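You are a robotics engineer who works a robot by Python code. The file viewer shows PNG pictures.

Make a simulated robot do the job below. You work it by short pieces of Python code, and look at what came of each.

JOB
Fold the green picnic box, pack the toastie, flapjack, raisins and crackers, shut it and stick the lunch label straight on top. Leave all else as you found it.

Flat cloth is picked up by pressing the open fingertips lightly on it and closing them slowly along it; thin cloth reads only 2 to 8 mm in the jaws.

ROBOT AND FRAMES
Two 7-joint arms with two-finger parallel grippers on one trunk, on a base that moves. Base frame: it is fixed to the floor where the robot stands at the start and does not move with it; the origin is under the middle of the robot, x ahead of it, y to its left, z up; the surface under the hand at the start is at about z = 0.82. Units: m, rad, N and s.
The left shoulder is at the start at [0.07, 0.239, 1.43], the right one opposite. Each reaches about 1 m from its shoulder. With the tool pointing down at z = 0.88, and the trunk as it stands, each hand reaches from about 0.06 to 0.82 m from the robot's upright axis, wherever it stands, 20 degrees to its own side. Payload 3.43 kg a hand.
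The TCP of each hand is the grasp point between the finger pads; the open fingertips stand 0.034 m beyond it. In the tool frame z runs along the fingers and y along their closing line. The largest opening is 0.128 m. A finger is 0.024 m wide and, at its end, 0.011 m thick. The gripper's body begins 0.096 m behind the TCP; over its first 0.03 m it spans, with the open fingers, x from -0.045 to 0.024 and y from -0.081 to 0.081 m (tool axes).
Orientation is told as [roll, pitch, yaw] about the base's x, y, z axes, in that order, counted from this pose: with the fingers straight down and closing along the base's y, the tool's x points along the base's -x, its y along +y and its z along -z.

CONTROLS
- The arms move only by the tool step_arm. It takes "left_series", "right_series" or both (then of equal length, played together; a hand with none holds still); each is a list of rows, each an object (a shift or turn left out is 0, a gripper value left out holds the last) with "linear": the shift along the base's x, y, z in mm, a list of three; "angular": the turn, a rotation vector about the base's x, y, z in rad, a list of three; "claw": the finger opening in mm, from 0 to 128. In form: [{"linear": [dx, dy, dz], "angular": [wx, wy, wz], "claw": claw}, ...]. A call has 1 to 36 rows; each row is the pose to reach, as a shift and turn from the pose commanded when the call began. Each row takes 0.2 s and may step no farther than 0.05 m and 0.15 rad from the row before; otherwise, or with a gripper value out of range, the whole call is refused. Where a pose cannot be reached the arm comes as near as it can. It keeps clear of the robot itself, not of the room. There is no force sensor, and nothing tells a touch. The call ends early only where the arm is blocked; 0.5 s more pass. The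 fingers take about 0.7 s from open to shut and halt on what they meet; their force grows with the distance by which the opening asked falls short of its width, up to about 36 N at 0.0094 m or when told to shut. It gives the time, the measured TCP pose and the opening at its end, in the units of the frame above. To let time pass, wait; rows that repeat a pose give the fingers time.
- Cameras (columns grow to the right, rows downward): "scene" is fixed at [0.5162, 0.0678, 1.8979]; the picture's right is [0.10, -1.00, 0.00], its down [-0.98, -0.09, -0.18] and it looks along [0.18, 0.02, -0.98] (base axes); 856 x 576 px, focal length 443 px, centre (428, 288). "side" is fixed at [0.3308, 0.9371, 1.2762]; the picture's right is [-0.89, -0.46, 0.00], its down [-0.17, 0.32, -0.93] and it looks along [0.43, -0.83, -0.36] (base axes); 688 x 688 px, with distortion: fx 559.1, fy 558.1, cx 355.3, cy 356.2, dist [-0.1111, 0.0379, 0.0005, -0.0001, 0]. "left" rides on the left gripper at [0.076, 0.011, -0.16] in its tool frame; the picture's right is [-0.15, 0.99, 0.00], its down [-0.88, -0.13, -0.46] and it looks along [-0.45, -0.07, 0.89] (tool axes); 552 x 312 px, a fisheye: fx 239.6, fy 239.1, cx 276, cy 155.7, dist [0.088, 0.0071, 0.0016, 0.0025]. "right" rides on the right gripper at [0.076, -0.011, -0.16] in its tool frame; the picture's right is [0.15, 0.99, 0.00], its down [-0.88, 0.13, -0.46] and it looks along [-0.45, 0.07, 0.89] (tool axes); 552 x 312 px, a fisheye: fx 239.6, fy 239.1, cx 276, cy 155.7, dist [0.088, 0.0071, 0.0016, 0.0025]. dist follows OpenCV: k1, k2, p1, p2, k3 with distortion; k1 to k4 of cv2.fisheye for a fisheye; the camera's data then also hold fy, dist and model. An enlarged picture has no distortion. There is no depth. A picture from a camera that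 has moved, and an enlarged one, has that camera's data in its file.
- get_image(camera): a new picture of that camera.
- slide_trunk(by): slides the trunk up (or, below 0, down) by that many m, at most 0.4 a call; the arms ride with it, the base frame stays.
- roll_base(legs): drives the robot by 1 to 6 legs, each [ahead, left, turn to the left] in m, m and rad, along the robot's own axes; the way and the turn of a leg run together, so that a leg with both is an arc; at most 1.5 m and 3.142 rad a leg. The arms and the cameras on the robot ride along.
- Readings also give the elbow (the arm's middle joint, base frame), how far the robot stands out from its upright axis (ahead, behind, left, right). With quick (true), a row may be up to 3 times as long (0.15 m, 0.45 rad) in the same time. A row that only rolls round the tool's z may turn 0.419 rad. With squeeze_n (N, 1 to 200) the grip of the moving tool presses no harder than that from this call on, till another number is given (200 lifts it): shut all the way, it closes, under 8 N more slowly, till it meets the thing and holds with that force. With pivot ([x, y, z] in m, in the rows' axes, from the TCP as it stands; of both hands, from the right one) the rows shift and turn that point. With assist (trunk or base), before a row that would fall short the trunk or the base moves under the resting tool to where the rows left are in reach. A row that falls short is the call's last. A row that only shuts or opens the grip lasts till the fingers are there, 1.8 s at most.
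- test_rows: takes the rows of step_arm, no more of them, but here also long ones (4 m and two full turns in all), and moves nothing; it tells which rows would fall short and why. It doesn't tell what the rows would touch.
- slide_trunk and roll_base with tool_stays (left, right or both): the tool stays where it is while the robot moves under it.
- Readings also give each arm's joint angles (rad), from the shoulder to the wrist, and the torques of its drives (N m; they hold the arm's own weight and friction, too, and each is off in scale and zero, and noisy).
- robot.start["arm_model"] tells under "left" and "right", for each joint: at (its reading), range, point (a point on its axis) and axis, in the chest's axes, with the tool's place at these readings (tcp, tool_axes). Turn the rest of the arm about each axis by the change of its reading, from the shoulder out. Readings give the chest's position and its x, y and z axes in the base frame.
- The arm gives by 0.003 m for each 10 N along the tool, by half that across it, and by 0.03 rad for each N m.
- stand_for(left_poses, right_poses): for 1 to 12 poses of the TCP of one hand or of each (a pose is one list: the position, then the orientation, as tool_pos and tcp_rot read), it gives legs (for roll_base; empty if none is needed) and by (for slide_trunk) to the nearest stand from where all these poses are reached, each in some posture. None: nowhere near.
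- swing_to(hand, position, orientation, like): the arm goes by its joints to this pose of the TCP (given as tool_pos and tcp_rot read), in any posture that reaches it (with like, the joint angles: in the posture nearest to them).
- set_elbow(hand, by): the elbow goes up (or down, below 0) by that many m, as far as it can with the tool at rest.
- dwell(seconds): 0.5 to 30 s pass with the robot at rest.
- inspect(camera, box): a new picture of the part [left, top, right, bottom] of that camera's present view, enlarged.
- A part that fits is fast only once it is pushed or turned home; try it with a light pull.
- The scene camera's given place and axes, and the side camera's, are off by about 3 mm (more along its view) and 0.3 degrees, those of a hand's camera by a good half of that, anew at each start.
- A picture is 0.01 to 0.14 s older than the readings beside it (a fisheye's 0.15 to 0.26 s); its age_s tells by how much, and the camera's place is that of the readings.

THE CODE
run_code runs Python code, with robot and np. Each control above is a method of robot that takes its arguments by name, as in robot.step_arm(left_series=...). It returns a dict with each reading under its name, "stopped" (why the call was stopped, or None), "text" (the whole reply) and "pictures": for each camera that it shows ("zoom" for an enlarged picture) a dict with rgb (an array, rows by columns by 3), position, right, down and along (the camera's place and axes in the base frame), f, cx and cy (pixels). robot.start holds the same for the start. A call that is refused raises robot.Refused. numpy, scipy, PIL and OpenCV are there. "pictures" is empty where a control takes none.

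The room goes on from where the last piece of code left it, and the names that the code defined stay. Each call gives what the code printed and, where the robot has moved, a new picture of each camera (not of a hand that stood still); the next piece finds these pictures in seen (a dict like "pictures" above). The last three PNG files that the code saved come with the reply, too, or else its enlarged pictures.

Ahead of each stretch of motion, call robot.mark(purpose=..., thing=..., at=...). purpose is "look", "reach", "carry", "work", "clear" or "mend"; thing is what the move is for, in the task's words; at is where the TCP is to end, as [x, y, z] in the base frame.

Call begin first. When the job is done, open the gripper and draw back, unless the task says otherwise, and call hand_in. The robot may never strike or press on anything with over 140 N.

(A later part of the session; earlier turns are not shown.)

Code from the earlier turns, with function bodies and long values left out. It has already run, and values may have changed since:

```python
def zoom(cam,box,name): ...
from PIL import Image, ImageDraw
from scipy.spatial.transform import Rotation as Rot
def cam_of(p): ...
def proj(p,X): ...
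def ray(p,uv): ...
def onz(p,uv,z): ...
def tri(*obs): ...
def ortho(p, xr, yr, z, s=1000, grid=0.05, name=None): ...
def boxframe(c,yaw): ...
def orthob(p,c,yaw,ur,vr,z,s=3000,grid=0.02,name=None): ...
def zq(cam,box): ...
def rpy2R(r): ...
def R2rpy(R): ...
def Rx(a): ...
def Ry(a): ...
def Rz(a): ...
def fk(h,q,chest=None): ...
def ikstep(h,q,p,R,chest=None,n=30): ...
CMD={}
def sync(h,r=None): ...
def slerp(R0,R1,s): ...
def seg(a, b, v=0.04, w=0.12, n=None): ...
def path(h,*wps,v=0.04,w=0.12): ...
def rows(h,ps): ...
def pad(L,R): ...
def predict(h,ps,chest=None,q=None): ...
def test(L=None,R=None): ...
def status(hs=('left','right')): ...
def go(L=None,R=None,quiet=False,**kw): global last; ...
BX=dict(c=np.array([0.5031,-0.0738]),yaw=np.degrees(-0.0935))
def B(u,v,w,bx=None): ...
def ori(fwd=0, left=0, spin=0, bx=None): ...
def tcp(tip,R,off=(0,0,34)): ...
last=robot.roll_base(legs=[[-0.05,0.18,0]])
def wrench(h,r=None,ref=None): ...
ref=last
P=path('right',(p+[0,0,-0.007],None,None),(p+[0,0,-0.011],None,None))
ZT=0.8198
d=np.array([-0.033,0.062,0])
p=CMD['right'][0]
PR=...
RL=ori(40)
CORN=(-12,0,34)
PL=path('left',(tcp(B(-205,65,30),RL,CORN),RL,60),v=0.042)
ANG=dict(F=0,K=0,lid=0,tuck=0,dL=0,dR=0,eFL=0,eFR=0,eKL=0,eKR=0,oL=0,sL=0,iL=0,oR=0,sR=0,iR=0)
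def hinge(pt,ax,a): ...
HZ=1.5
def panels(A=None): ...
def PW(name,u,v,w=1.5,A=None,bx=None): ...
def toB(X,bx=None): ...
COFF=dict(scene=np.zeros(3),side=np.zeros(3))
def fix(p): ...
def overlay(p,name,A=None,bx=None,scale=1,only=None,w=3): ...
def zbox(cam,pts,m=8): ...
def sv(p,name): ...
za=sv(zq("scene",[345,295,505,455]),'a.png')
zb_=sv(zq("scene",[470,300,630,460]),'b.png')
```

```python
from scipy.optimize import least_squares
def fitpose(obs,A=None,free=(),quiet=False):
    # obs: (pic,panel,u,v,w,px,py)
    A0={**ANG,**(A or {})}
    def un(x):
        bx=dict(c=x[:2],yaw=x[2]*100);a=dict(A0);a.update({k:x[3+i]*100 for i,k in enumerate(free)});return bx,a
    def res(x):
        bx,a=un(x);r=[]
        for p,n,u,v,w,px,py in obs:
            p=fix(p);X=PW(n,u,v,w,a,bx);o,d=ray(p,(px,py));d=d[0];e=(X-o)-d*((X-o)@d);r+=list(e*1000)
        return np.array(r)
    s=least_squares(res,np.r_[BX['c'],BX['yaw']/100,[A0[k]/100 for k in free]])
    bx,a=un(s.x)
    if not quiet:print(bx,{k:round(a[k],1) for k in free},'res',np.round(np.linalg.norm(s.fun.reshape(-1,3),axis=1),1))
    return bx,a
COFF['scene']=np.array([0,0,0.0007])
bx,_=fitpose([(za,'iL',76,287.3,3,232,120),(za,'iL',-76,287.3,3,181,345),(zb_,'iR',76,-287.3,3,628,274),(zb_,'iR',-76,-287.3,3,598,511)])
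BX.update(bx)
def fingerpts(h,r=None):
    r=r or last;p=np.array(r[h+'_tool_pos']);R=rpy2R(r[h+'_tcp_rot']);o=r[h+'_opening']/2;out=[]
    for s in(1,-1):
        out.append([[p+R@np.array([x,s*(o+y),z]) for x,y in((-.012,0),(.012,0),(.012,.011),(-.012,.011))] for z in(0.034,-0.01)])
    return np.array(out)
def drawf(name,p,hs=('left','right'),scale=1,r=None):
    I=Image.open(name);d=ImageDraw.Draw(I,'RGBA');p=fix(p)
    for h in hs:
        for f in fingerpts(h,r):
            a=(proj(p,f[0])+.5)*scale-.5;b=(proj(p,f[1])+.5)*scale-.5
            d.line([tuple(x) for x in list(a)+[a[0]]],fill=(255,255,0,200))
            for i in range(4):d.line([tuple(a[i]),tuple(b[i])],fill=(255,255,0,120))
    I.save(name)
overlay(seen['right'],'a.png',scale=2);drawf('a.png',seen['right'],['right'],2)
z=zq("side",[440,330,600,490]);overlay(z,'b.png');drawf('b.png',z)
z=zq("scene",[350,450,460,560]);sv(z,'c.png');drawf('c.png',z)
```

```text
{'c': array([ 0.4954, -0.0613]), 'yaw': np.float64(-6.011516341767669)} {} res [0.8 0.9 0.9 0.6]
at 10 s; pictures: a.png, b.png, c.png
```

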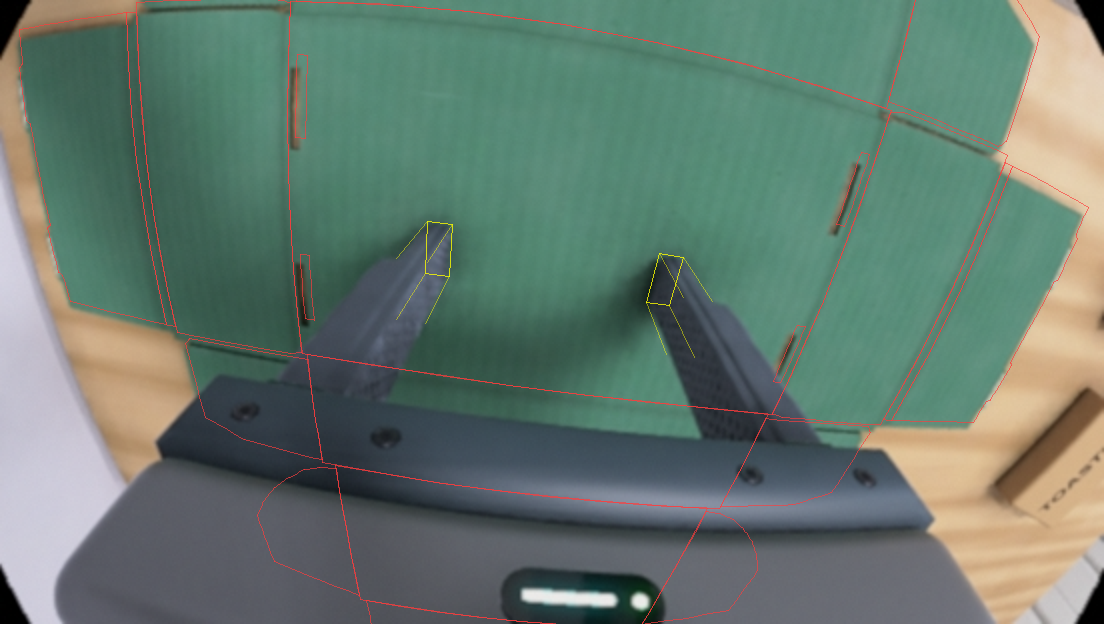

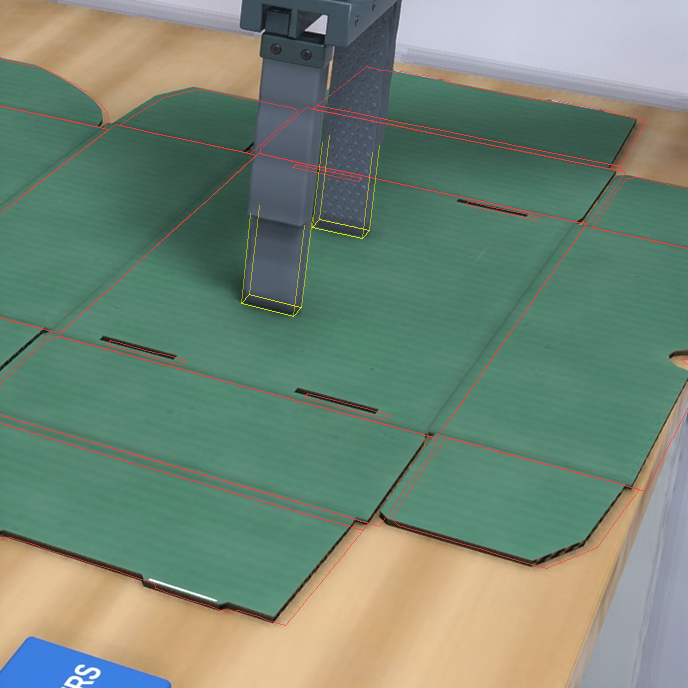

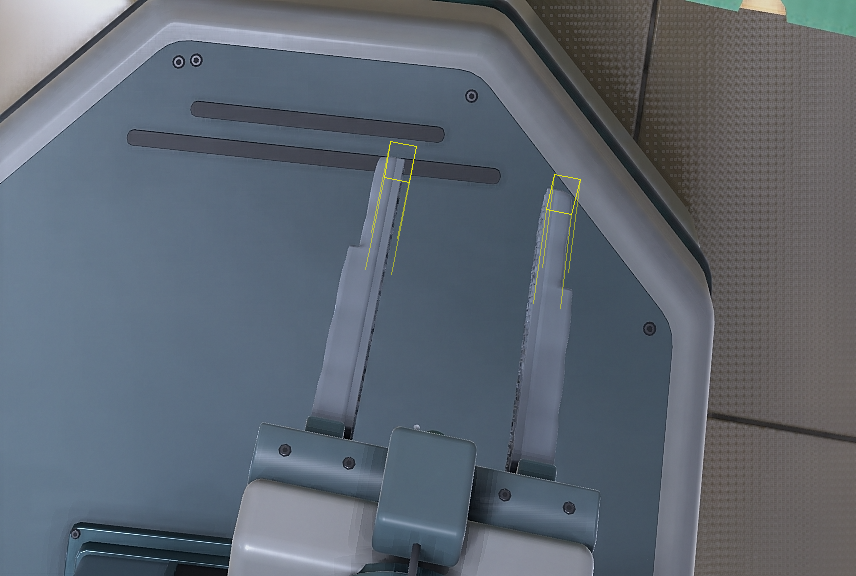

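```python
zr1=zq("right",[120,10,290,190]); zr2=zq("right",[300,40,480,210])
for z,n in((zr1,'a.png'),(zr2,'b.png')):
    sv(z,n)
zsd=sv(zq("side",[440,335,600,485]),'c.png')
print({k:v for k,v in zr1.items() if k!='rgb'})
```

```text
{'position': array([ 0.4335, -0.0734,  1.0162]), 'right': array([-0.0519,  0.9986, -0.0005]), 'down': array([0.8883, 0.0463, 0.457 ]), 'along': array([ 0.4564,  0.0233, -0.8895]), 'f': 601.5, 'cx': 499.6, 'cy': 455.1, 'age_s': 0.244}
at 10 s; pictures: a.png, b.png, c.png
```

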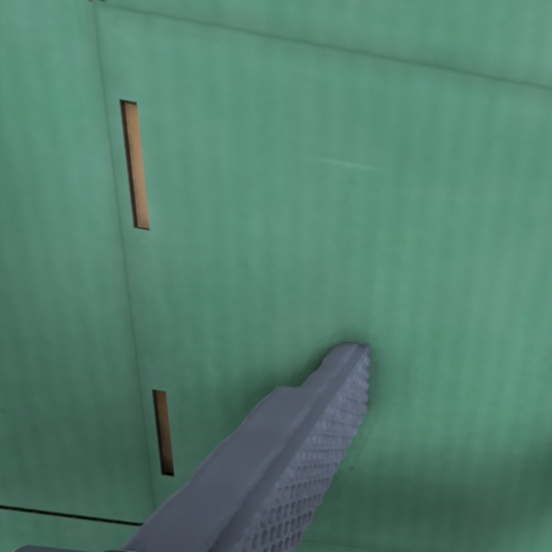

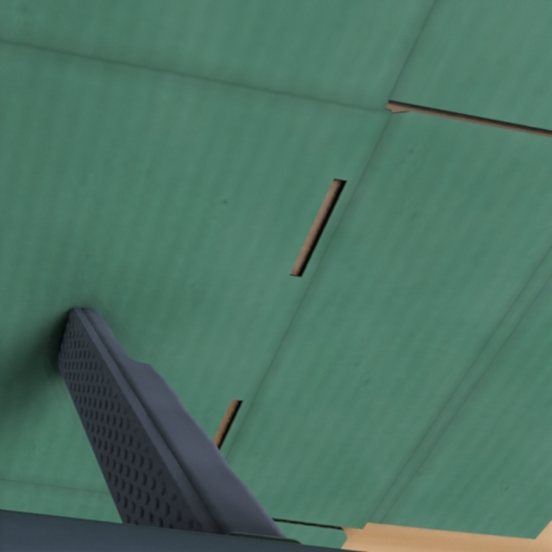

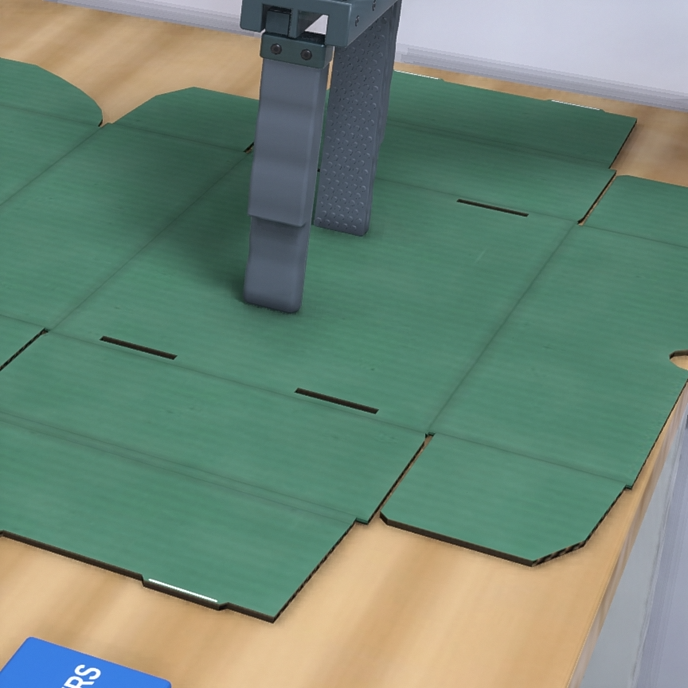

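```python
o_r=[(zr1,'base',-60.5,-119.65,3,128,100.5),(zr1,'base',-26.5,-119.65,3,142,229),(zr1,'base',26.5,-119.65,3,159.5,390.5),(zr1,'base',60.5,-119.65,3,168,476),
     (zr2,'base',-60.5,119.65,3,341,180),(zr2,'base',-26.5,119.65,3,295.5,276),(zr2,'base',26.5,119.65,3,237,401)]
b_r,_=fitpose(o_r)
for o in o_r: print(toB(onz(o[0],o[5:],0.8228)[0],b_r))
o_s=[(zsd,'base',60.5,119.65,3,102,338.5),(zsd,'base',26.5,119.65,3,175.5,357),(zsd,'base',-26.5,119.65,3,297,390),(zsd,'base',-60.5,119.65,3,377,411),(zsd,'base',-26.5,-119.65,3,458,200.5),(zsd,'base',-60.5,-119.65,3,528,214.5),(zsd,'iL',-76,287.3,3,274,617),(zsd,'iR',-76,-287.3,3,636,118)]
b_s,_=fitpose(o_s)
print(BX)
fp=fingerpts('right')
print('finger -y pad corners',proj(zr1,fp[1,0]),'+y',proj(zr2,fp[0,0]))
print('side',proj(zsd,fp[0,0]),proj(zsd,fp[1,0]))
```

```text
{'c': array([ 0.5005, -0.0643]), 'yaw': np.float64(-6.143577069927293)} {} res [0.2 0.1 0.1 0.1 0.2 0.2 0.3]
[ -60.406  -119.8945    3.    ]
[ -26.3953 -119.7504    3.    ]
[  26.3912 -119.5589    3.    ]
[  60.3859 -119.7139    3.    ]
[-60.5435 119.9149   3.    ]
[-26.685  119.7393   3.    ]
[ 26.7866 119.7627   3.    ]
{'c': array([ 0.5002, -0.0646]), 'yaw': np.float64(-5.938313467549772)} {} res [0.8 0.4 0.2 0.6 0.6 0.1 0.4 0.8]
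{'c': array([ 0.4954, -0.0613]), 'yaw': np.float64(-6.011516341767669)}
finger -y pad corners [[368.4169 409.8542]
 [371.7473 343.5984]
 [338.3253 338.889 ]
 [336.7129 405.6106]] +y [[ 53.2729 361.1099]
 [ 68.2386 304.2779]
 [ 96.6975 308.288 ]
 [ 80.3565 364.7351]]
side [[249.9248 294.8032]
 [302.1544 307.5228]
 [294.1844 316.6582]
 [241.6133 303.7258]] [[312.902  227.196 ]
 [362.493  238.3611]
 [369.3668 230.4822]
 [320.0822 219.4879]]
at 10 s; pictures: none, as the robot has not moved
```

```python
COFF['scene']=np.array([-0.005,0.0031,0.0007])
BX.update(c=np.array([0.5004,-0.0644]),yaw=-6.05)
z=zq("scene",[385,405,505,485])
orthob(fix(z),BX['c'],np.radians(BX['yaw']),(-0.19,-0.12),(-0.08,0.24),0.8205,s=3500,grid=0.01,name='a.png')
def smooth(h,pts,v=0.03,w=0.1):
    return path(h,*pts,v=v,w=w)
def wallpt(th,r,v,side=-1,off=1.5):
    t=np.radians(th);return B(side*(81.7+r*np.cos(t)+off*np.sin(t)),v,1.5+r*np.sin(t)-off*np.cos(t))
R40=Rz(2.8)@ori(40)
W=[(tcp(B(-174,20,-10),R40,CORN),R40,80,dict(n=2)),(tcp(B(-160,20,-15),R40,CORN),R40,80,dict(n=1)),(tcp(B(-154.5,20,-11),R40,CORN),R40,80,dict(n=1)),(tcp(B(-154.5,20,-3),R40,CORN),R40,80,dict(n=1)),(tcp(B(-153,20,5),R40,CORN),R40,80,dict(n=1))]
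for th,r in((11,67),(20,63),(32,61),(45,60),(58,60),(71,60),(84,60),(96,60),(106,60),(112,60)):
    R=Rz(2.8*max(0,1-th/60))@ori(40+10*th/112);W.append((tcp(wallpt(th,r,20),R,CORN),R,80,dict(n=1)))
PL=path('left',*W);test(PL)
```

```text
n rows 16 left hand would fall short: row 2 (row 2: the arm would meet the robot's body; short by 0.009 m and 0.0 rad; another posture of the arm reaches the last pose; with assist the robot looks for a place from which the rows are in reach)
left pred q [ 0.47 -0.15 -1.53  1.44 -0.4  -1.5   1.46] err 0.0002 elbow end [0.2069 0.3217 1.0576] y range 0.319 0.374
at 10 s; pictures: scene, side, a.png
```

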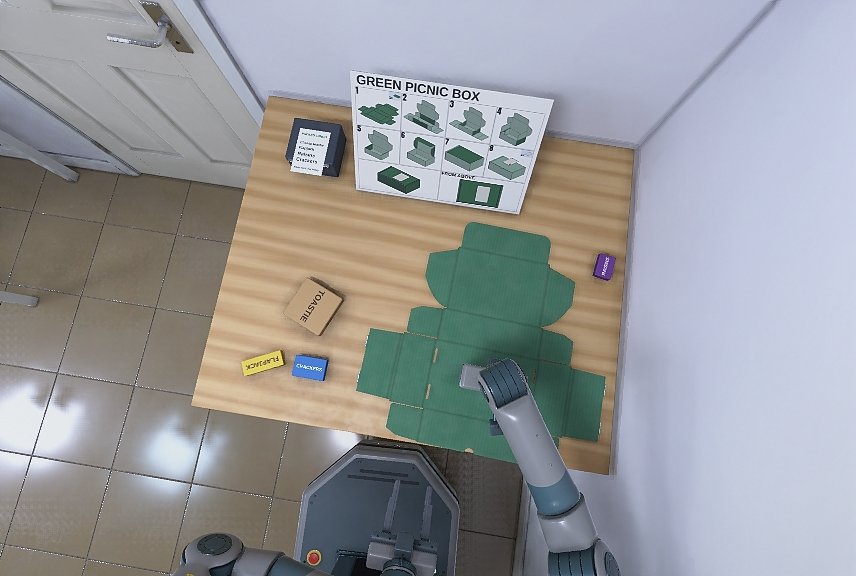

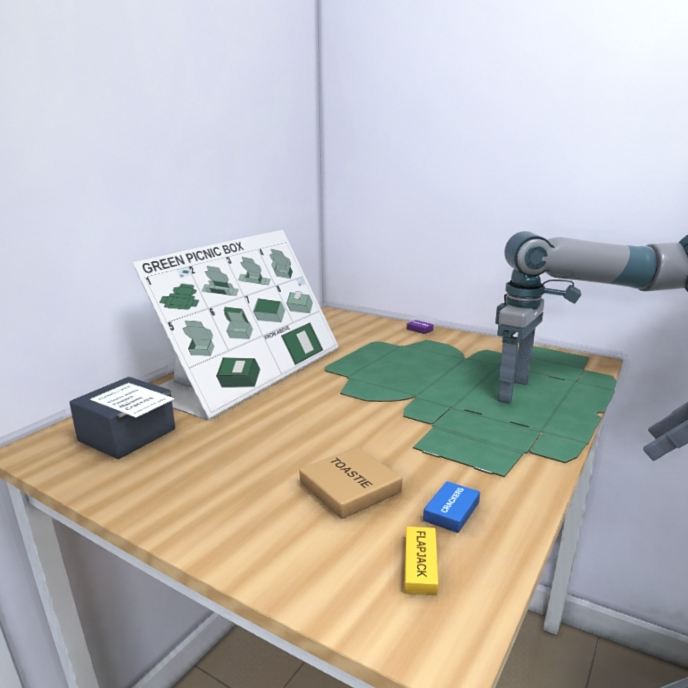

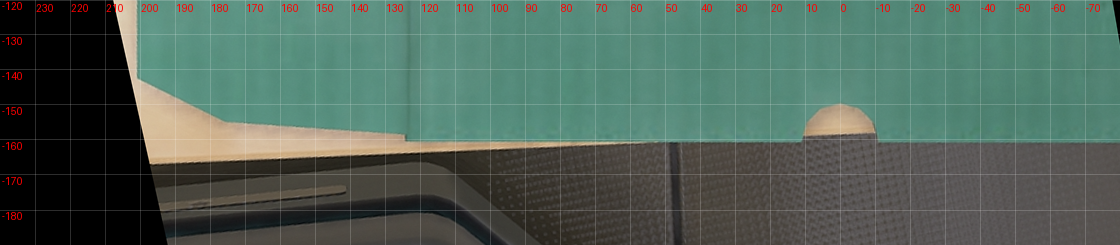

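```python
def frontpath(v0,lean,pit):
    R0=Rz(2.8)@ori(pit,lean); CO=(-12,-8,34); ue=-158.5-0.048*v0
    W=[(tcp(B(ue-20,v0,-6),R0,CO),R0,0,dict(v=0.035)),(tcp(B(ue-6,v0,-14),R0,CO),R0,0,dict(n=1)),(tcp(B(ue+0.5,v0,-11),R0,CO),R0,0,dict(n=1)),(tcp(B(ue+1.5,v0,-4),R0,CO),R0,0,dict(n=1)),(tcp(B(ue+3.5,v0,1),R0,CO),R0,0,dict(n=1)),(tcp(B(ue+7,v0,8),R0,CO),R0,0,dict(n=1))]
    for th,r in((13,67),(22,63),(33,61),(45,60),(58,60),(71,60),(84,60),(96,60),(106,60),(112,60)):
        R=Rz(2.8*max(0,1-th/60))@ori(pit+10*th/112,lean);W.append((tcp(wallpt(th,r,v0),R,CO),R,0,dict(n=1)))
    return path('left',*W)
for a in((-35,-25,40),(-35,-35,40),(-35,-25,33),(-50,-35,35)):
    print(a);test(frontpath(*a))
```

```text
(-35, -25, 40)
n rows 20 every row is in reach
left pred q [ 0.42 -0.11 -1.48  1.45 -0.46 -1.16  1.77] err 0.0002 elbow end [0.1906 0.3412 1.0452] y range 0.341 0.412
(-35, -35, 40)
n rows 21 every row is in reach
left pred q [ 0.39 -0.06 -1.46  1.47 -0.52 -1.02  1.92] err 0.0002 elbow end [0.1833 0.3632 1.0383] y range 0.363 0.42
(-35, -25, 33)
n rows 20 every row is in reach
left pred q [ 0.44 -0.09 -1.43  1.5  -0.29 -1.16  1.65] err 0.0002 elbow end [0.2012 0.3485 1.0488] y range 0.348 0.413
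(-50, -35, 35)
n rows 21 every row is in reach
left pred q [ 0.41 -0.07 -1.43  1.47 -0.38 -1.    1.82] err 0.0002 elbow end [0.1907 0.3566 1.0425] y range 0.357 0.418
at 10 s; pictures: scene, side
```

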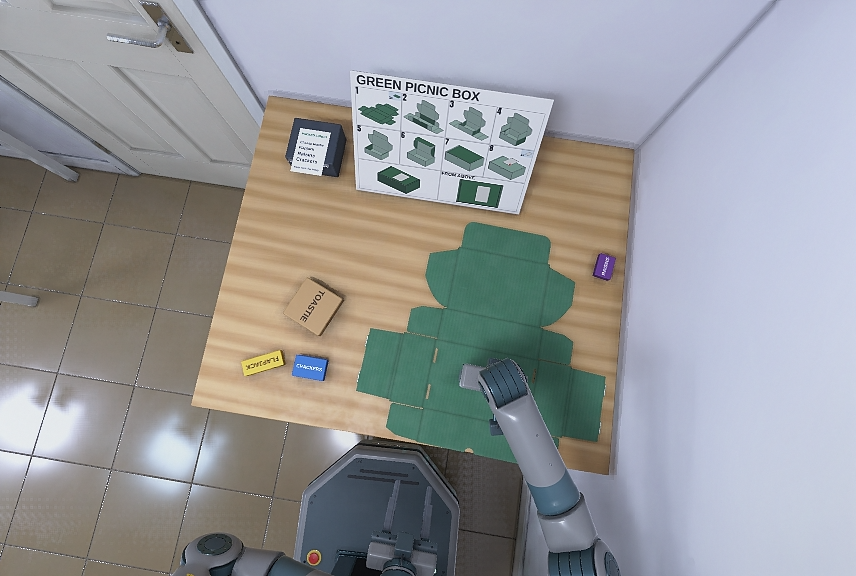

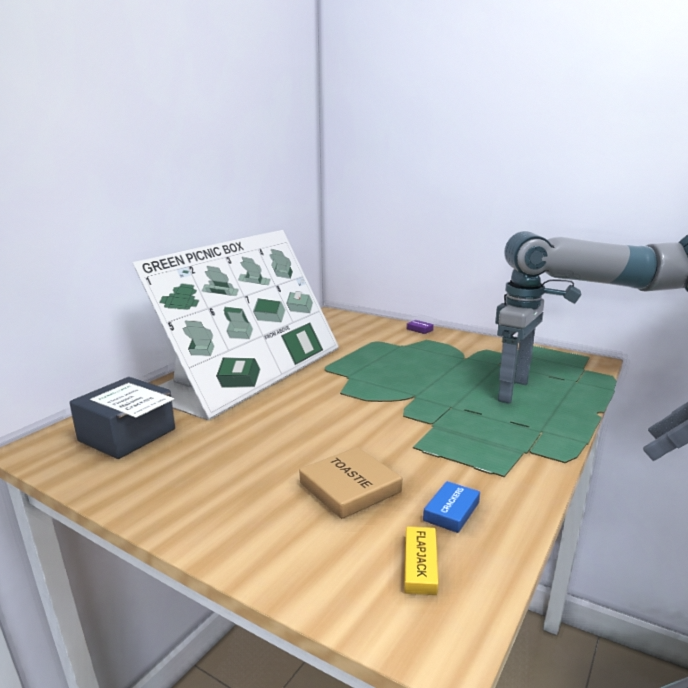

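```python
PF=frontpath(-50,-35,40);n=len(PF)-8
test(PF)
robot.mark(purpose="work",thing="green picnic box front wall",at=PF[n-1][0].tolist())
go(PF[:n])
z=zq("side",[480,330,688,500]);overlay(z,'a.png',dict(F=25),only=['F','eFL','eFR','base'])
```

```text
n rows 21 every row is in reach
left pred q [ 0.39 -0.09 -1.46  1.43 -0.53 -1.01  1.92] err 0.0002 elbow end [0.182  0.3481 1.0402] y range 0.348 0.418
left pos [ 0.3197 -0.0835  0.854 ] err mm [-5.2 -3.   0.9] rot err [ 0.009  0.015 -0.005] open 0.0 elbow [0.1502, 0.3664, 1.0234] q [ 0.3  -0.05 -1.52  1.53 -0.46 -1.07  1.89]
t 13.1 out [0.615, 0.299, 0.301, 0.493] base [-0.0549, 0.1816, -0.006] chest [-0.0476, 0.1821, 1.4294]
at 13 s; pictures: scene, left, side, a.png
```

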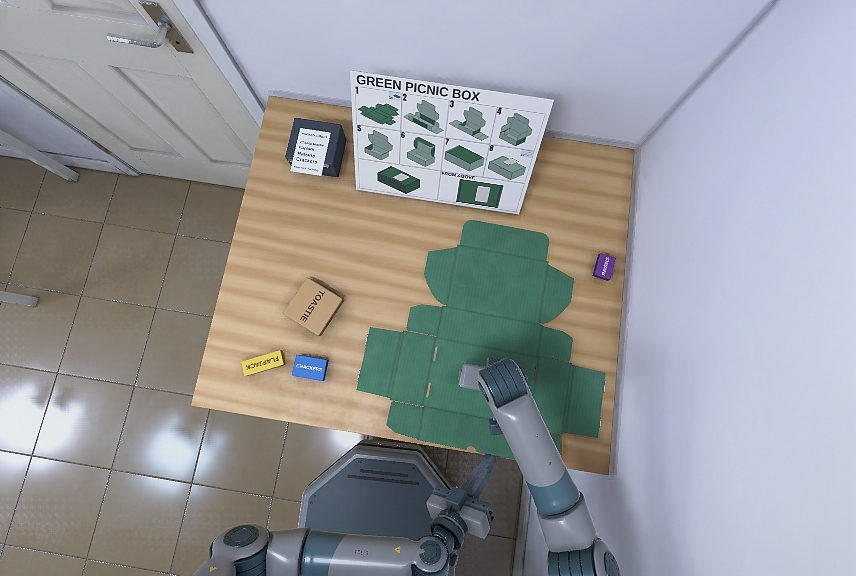

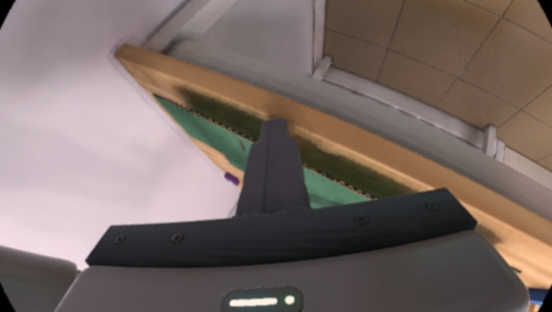

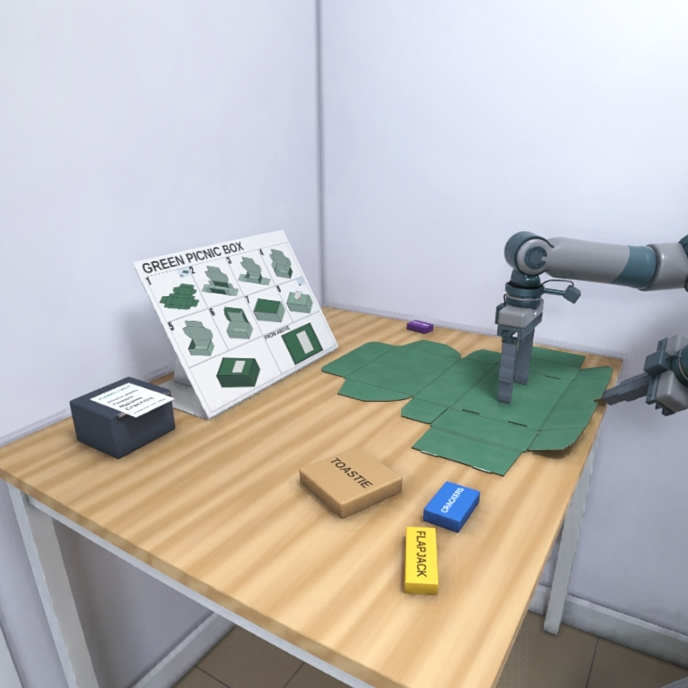

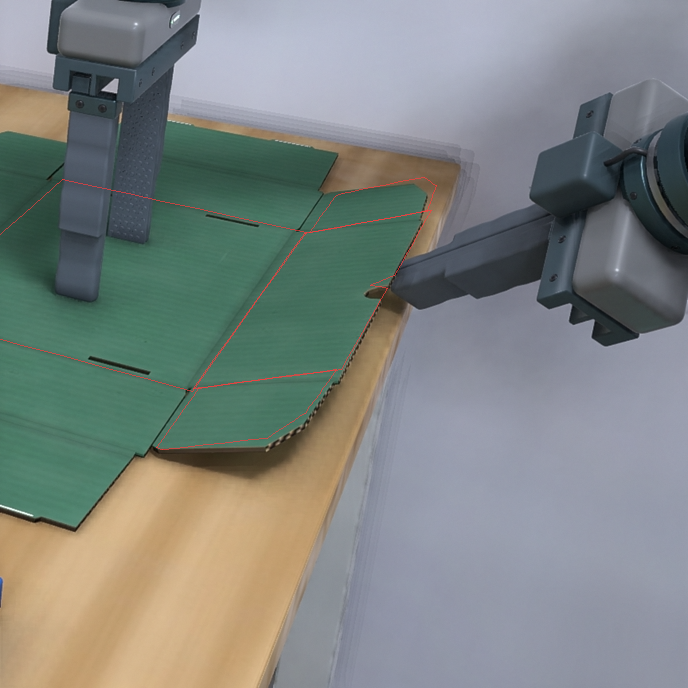

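```python
z=sv(zq("side",[565,365,665,445]),'a.png')
z=sv(zq("left",[200,80,350,200]),'b.png')
z=sv(zq("scene",[345,300,625,490]),'c.png');zc=z
print(last['left_joint torques']);status()
```

```text
[10.1, -7.99, 6.25, 8.32, -2.59, 0.3, 0.1]
left pos [ 0.3197 -0.0835  0.854 ] err mm [-5.2 -3.   0.9] rot err [ 0.009  0.015 -0.005] open 0.0 elbow [0.1502, 0.3664, 1.0234] q [ 0.3  -0.05 -1.52  1.53 -0.46 -1.07  1.89]
right pos [ 0.5109 -0.0679  0.8563] err mm [ 0.7 -2.1  4.8] rot err [-0.001 -0.003 -0.001] open 0.09 elbow [0.2074, -0.2243, 1.0816] q [ 0.44  0.44 -0.61  1.56  0.6  -1.68  0.63]
t 13.1 out [0.615, 0.299, 0.301, 0.493] base [-0.0549, 0.1816, -0.006] chest [-0.0476, 0.1821, 1.4294]
at 13 s; pictures: a.png, b.png, c.png
```

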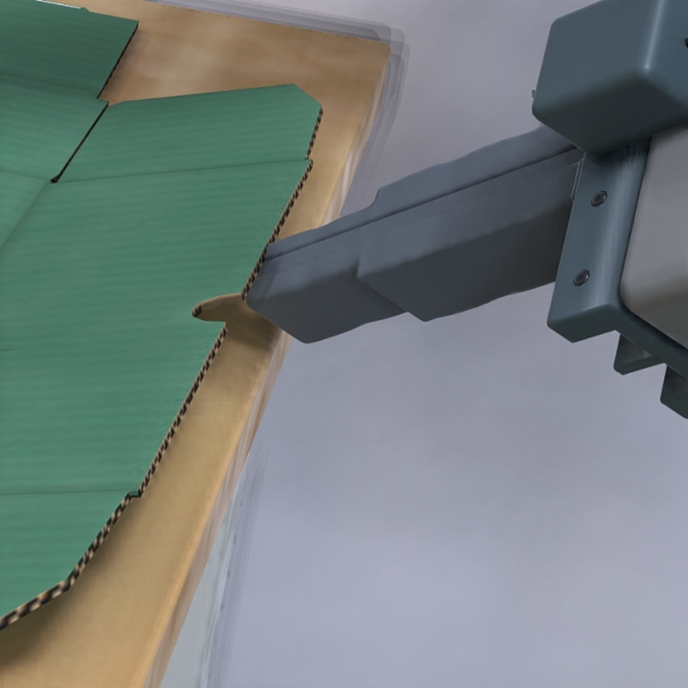

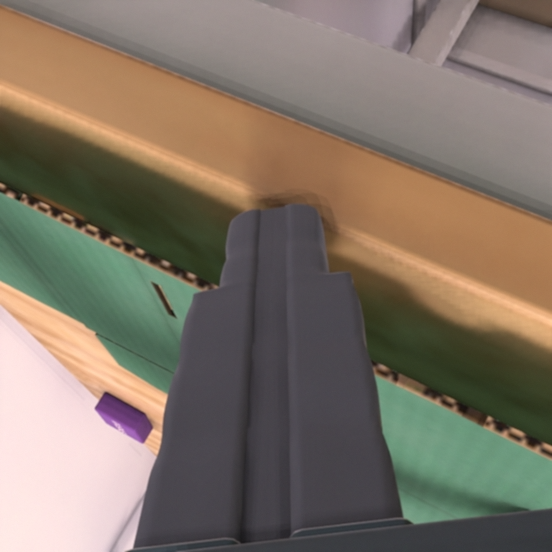

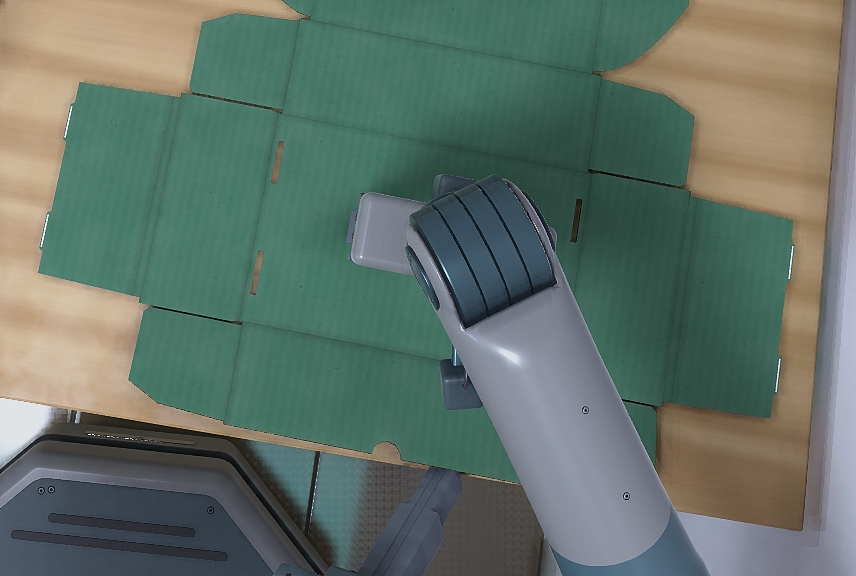

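```python
bx,a=fitpose([(zc,'iL',76,287.3,3,80,83),(zc,'iL',-76,287.3,3,39,272),(zc,'iR',76,-287.3,3,793,219),(zc,'iR',-76,-287.3,3,771,417)])
BX.update(bx)
OFF=dict(left=np.array([-0.0005,-0.0011,0.001]),right=np.array([-0.0003,-0.0015,0.0015]))
pm=np.array(last['left_tool_pos']);Rm=rpy2R(last['left_tcp_rot'])
for y in(-11,-8,0,8,11):
    q=toB(pm+Rm@np.array([-12,y,34])/1000);print(y,q,np.hypot(q[0]+81.7,q[2]-1.5),np.degrees(np.arctan2(q[2]-1.5,-(q[0]+81.7))))
z=zq("side",[480,330,688,500]);overlay(z,'a.png',dict(F=20),only=['F','eFL','eFR','base'])
```

```text
{'c': array([ 0.5063, -0.0645]), 'yaw': np.float64(-5.296995304635621)} {} res [1.  0.9 0.9 0.2]
-11 [-152.2918  -54.5444   25.7359] 74.63632272335673 18.948621807850245
-8 [-152.3512  -52.0748   24.0336] 74.15764004316091 17.68967595438579
0 [-152.5096  -45.4893   19.4942] 73.06018023374888 14.258286781573592
8 [-152.668   -38.9038   14.9548] 72.23217256240393 10.735314338497766
11 [-152.7274  -36.4343   13.2526] 71.99313187448261 9.395341222527774
at 13 s; pictures: a.png
```

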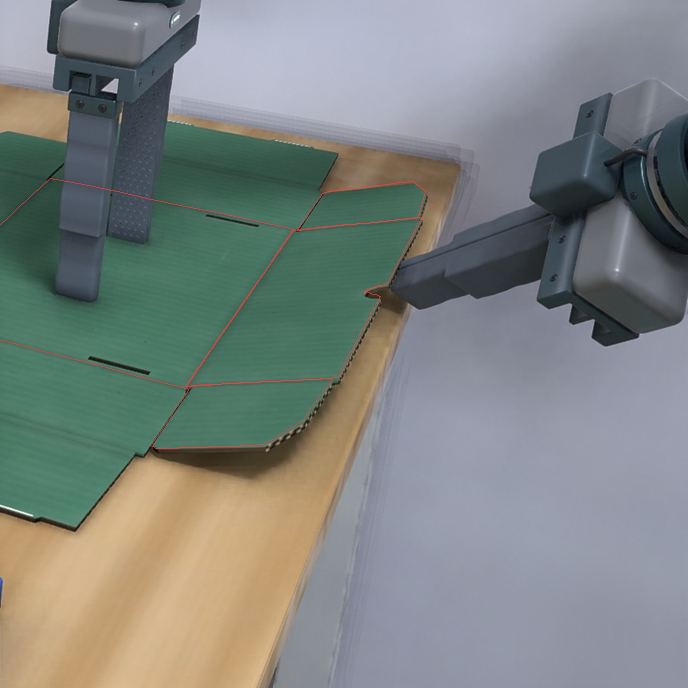

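```python
CC=(-9,-8,31)
q=toB(pm+Rm@np.array(CC)/1000);r0=np.hypot(q[0]+81.7,q[2]-1.5);t0=np.degrees(np.arctan2(q[2]-1.5,-(q[0]+81.7)));print(q,r0,t0)
W=[]
for th in(24,32,41,50,59,68,77,86,94,101,107,111):
    R=ori(42-14*(th-20)/91,-35);r=r0-2.0
    X=wallpt(th,r,q[1],off=0)
    W.append((tcp(X,R,CC)-OFF['left'],R,0,dict(n=1)))
PF=path('left',*W);test(PF)
robot.mark(purpose="work",thing="green picnic box front wall",at=PF[-1][0].tolist())
go(PF)
z=zq("side",[440,290,660,490]);overlay(z,'a.png',dict(F=112),only=['F','eFL','eFR','base'])
```

```text
[-156.5858  -52.0032   24.2853] 78.27545492816905 16.923317565882964
n rows 12 every row is in reach
left pred q [ 0.6  -0.03 -1.41  1.51  0.17 -0.99  1.61] err 0.0002 elbow end [0.2634 0.3729 1.0813] y range 0.37 0.375
left pos [ 0.4253 -0.0918  0.9069] err mm [-2.  -3.4  1. ] rot err [ 0.005  0.007 -0.005] open 0.0 elbow [0.2602, 0.3691, 1.0776] q [ 0.59 -0.04 -1.4   1.52  0.16 -1.01  1.6 ]
t 15.9 out [0.615, 0.299, 0.3, 0.494] base [-0.0549, 0.1815, -0.006] chest [-0.0458, 0.1815, 1.4301]
at 16 s; pictures: scene, left, side, a.png
```

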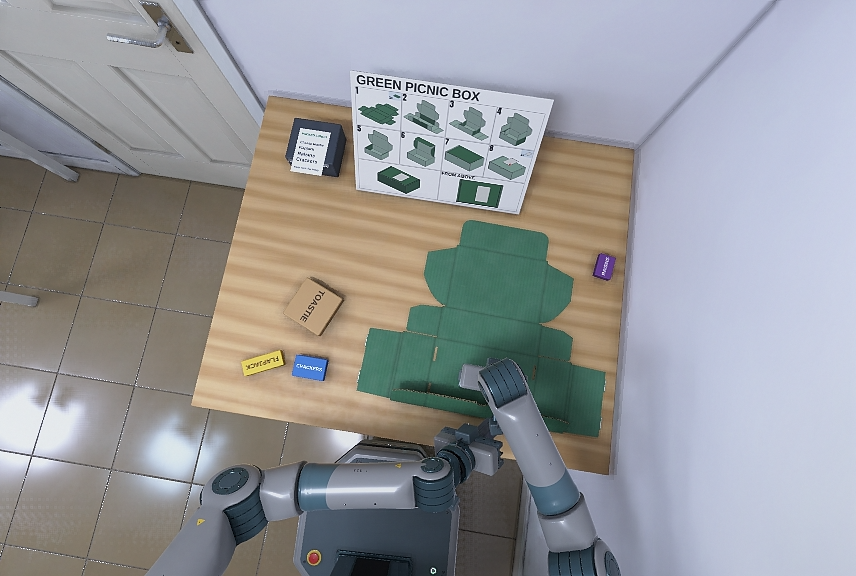

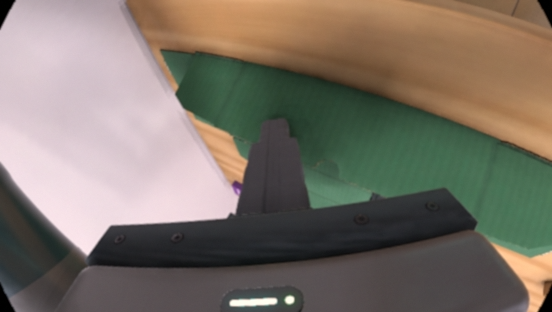

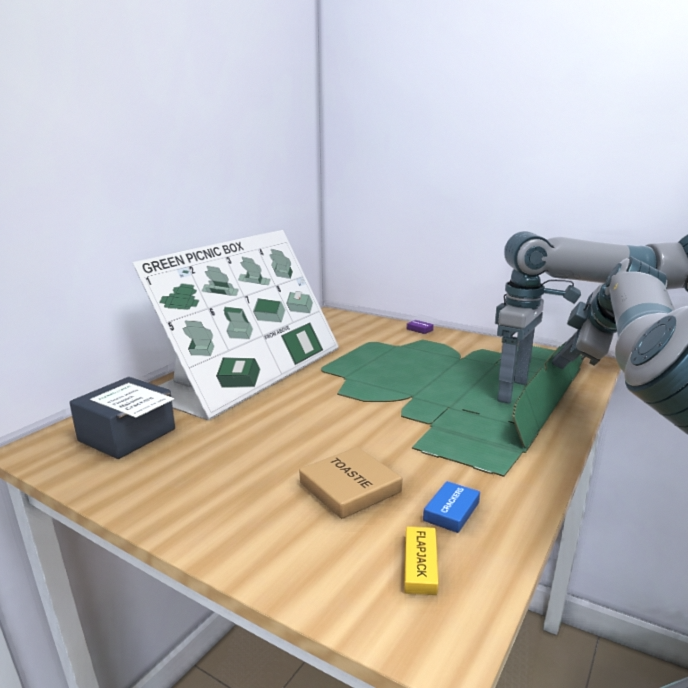

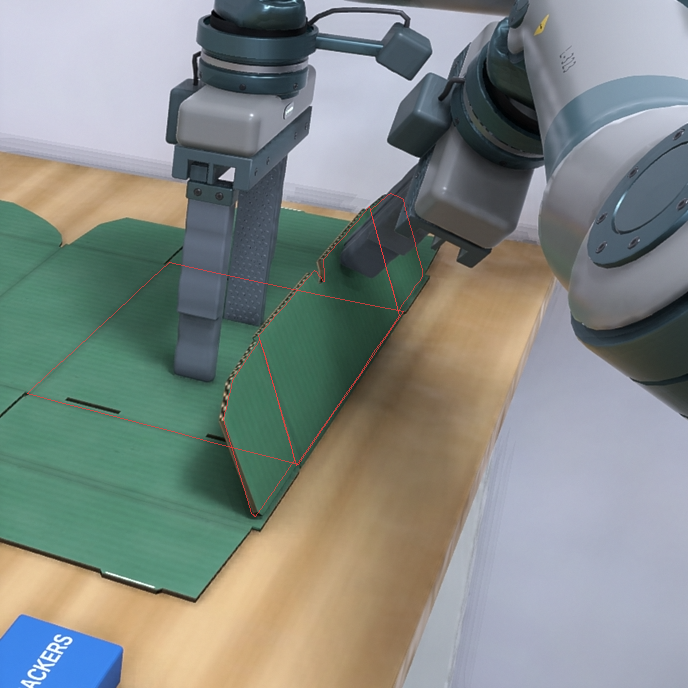

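```python
R=CMD['left'][1]
P=path('left',(tcp(B(-75,-50,78),R,CC),R,0,dict(n=1)),(tcp(B(-118,-35,82),R,CC),R,0,dict(n=2)))
robot.mark(purpose="clear",thing="green picnic box front wall",at=P[-1][0].tolist())
go(P)
z=zq("side",[440,290,660,490]);overlay(z,'a.png',dict(F=90),only=['F','eFL','eFR','base'])
zc=sv(zq("scene",[345,300,625,490]),'c.png')
```

```text
left pos [ 0.3644 -0.0701  0.918 ] err mm [-0.6 -3.4  1.8] rot err [ 0.005 -0.     0.002] open 0.0 elbow [0.2326, 0.3952, 1.0591] q [ 0.51  0.02 -1.44  1.72  0.06 -1.14  1.66]
t 17.0 out [0.615, 0.299, 0.301, 0.494] base [-0.0549, 0.1815, -0.006] chest [-0.0459, 0.1817, 1.43]
at 17 s; pictures: scene, left, side, a.png, c.png
```

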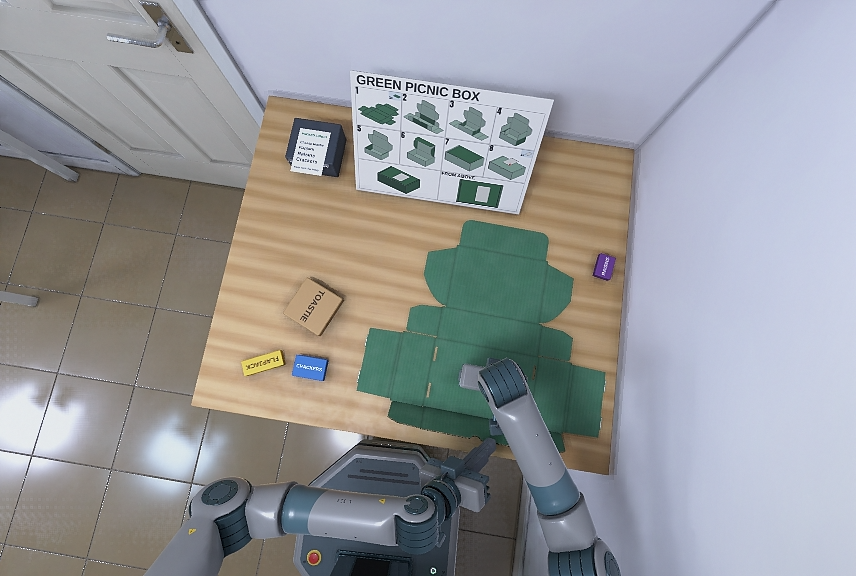

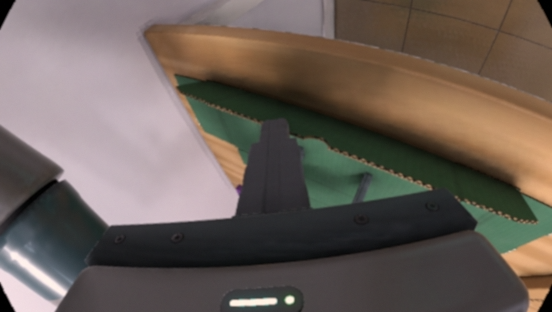

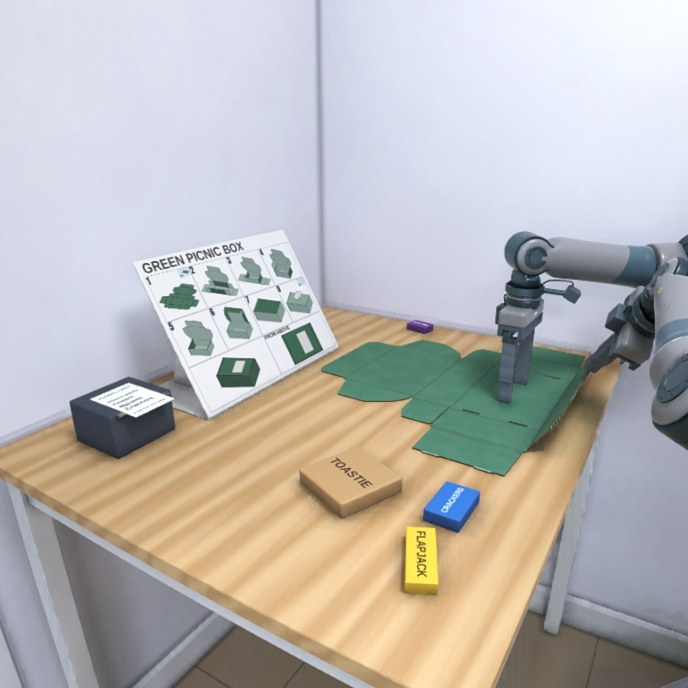

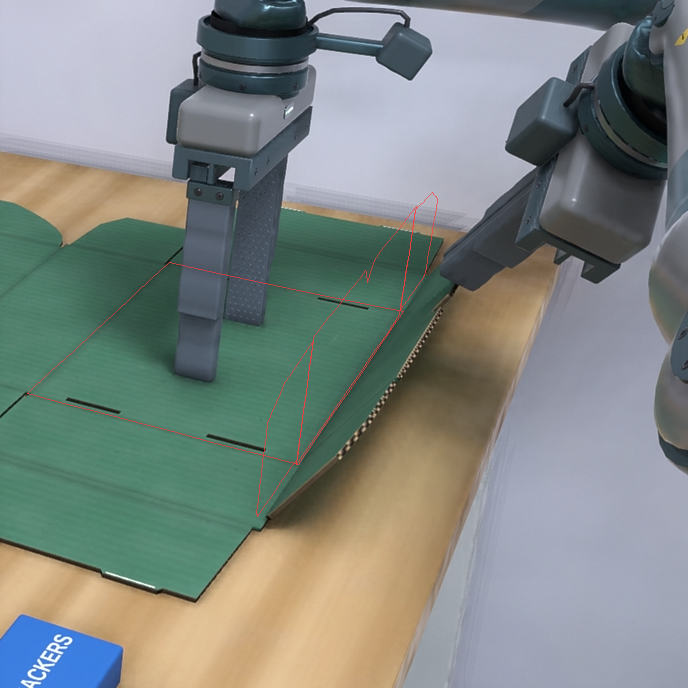

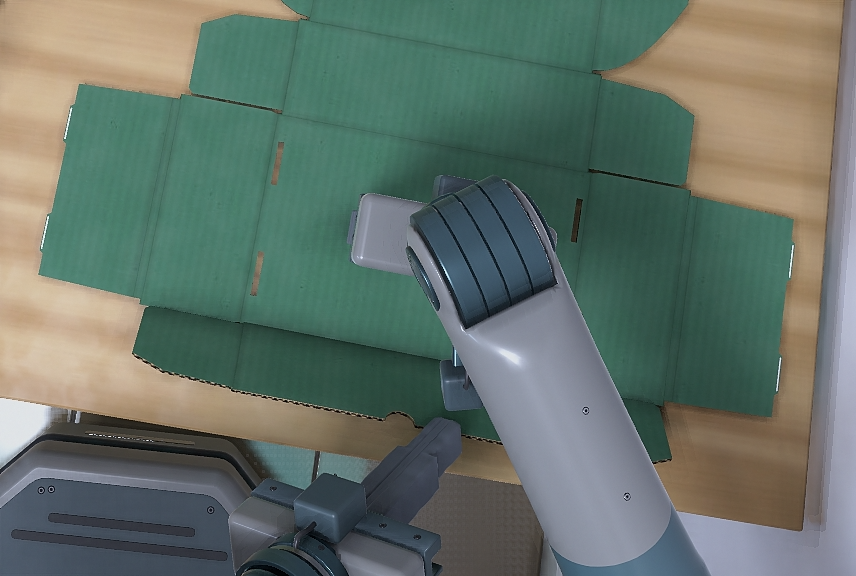

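```python
bx,a=fitpose([(zc,'iL',76,287.3,3,80,84),(zc,'iL',-76,287.3,3,39,273),(zc,'iR',76,-287.3,3,793,219),(zc,'iR',-76,-287.3,3,772,416),(zc,'eFL',-142,200.2,1.5,133,354),(zc,'F',-160,123.2,1.5,234,390),(zc,'eFR',-142,-200.2,1.5,671,459)],dict(F=55),free=['F'])
BX.update(bx)
z=sv(zq("side",[545,335,635,425]),'a.png')
z=sv(zq("left",[220,80,330,170]),'b.png')
pm=np.array(last['left_tool_pos']);Rm=rpy2R(last['left_tcp_rot'])
for x in(-12,12):
  for y in(-11,11):
    q=toB(pm+Rm@np.array([x,y,34])/1000);print(x,y,q,np.hypot(q[0]+81.7,q[2]-1.5),np.degrees(np.arctan2(q[2]-1.5,-(q[0]+81.7))))
```

```text
{'c': array([ 0.5061, -0.065 ]), 'yaw': np.float64(-5.157370201701819)} {'F': np.float64(56.1)} res [0.9 1.  1.4 0.5 0.4 1.3 0.6]
-12 -11 [-114.153   -40.7425   84.4065] 89.03195956154494 68.62256666423215
-12 11 [-114.1402  -22.6557   71.8818] 77.49815804353679 65.25417327416558
12 -11 [-135.3519  -47.1382   75.149 ] 91.1191643411371 53.9273354401232
12 11 [-135.3391  -29.0514   62.6242] 81.32238313412554 48.731664224659326
at 17 s; pictures: a.png, b.png
```

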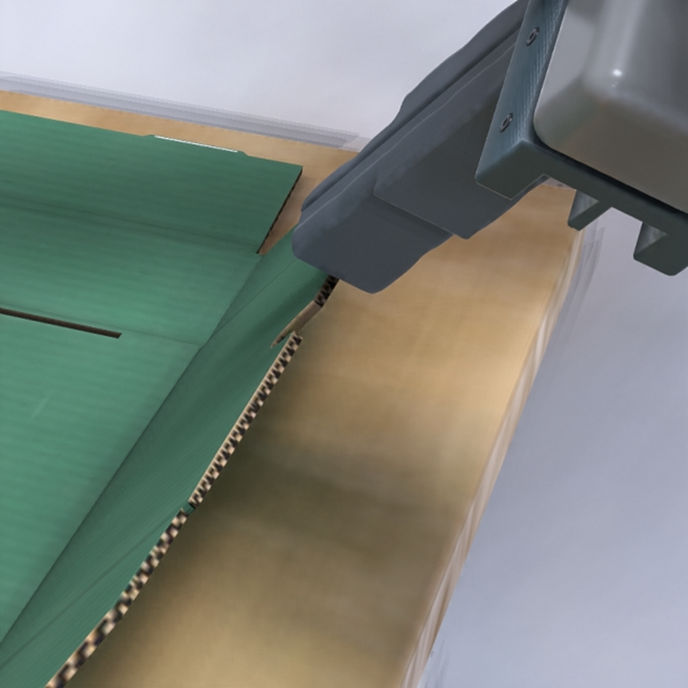

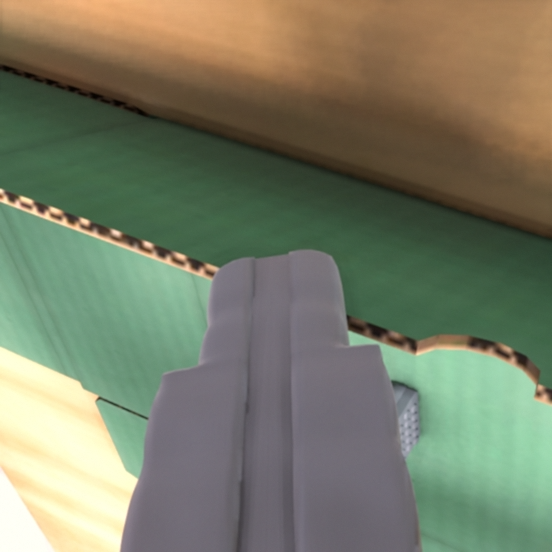

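```python
R=ori(40,-35)
P=path('left',(tcp(B(-135,-28,80),R,CC),R,0,dict(n=2)),(tcp(B(-145,-25,62),R,CC),R,0,dict(n=1)),(tcp(B(-136,-25,48),R,CC),R,0,dict(n=1)))
test(P)
robot.mark(purpose="reach",thing="green picnic box front wall",at=P[-1][0].tolist())
go(P)
zc=sv(zq("scene",[345,300,625,490]),'c.png')
z=zq("side",[440,290,660,490]);overlay(z,'a.png',dict(F=56),only=['F','eFL','eFR','base'])
```

```text
n rows 4 every row is in reach
left pred q [ 0.36  0.02 -1.49  1.65 -0.35 -1.08  1.82] err 0.0000 elbow end [0.1732 0.3955 1.0306] y range 0.392 0.397
left pos [ 0.3425 -0.0615  0.8802] err mm [-0.7 -3.   2.3] rot err [ 0.007 -0.003  0.002] open 0.0 elbow [0.1731, 0.3906, 1.0285] q [ 0.36  0.01 -1.5   1.65 -0.36 -1.1   1.82]
t 18.3 out [0.615, 0.299, 0.3, 0.494] base [-0.0549, 0.1815, -0.006] chest [-0.0461, 0.1816, 1.4297]
at 18 s; pictures: scene, left, side, c.png, a.png
```

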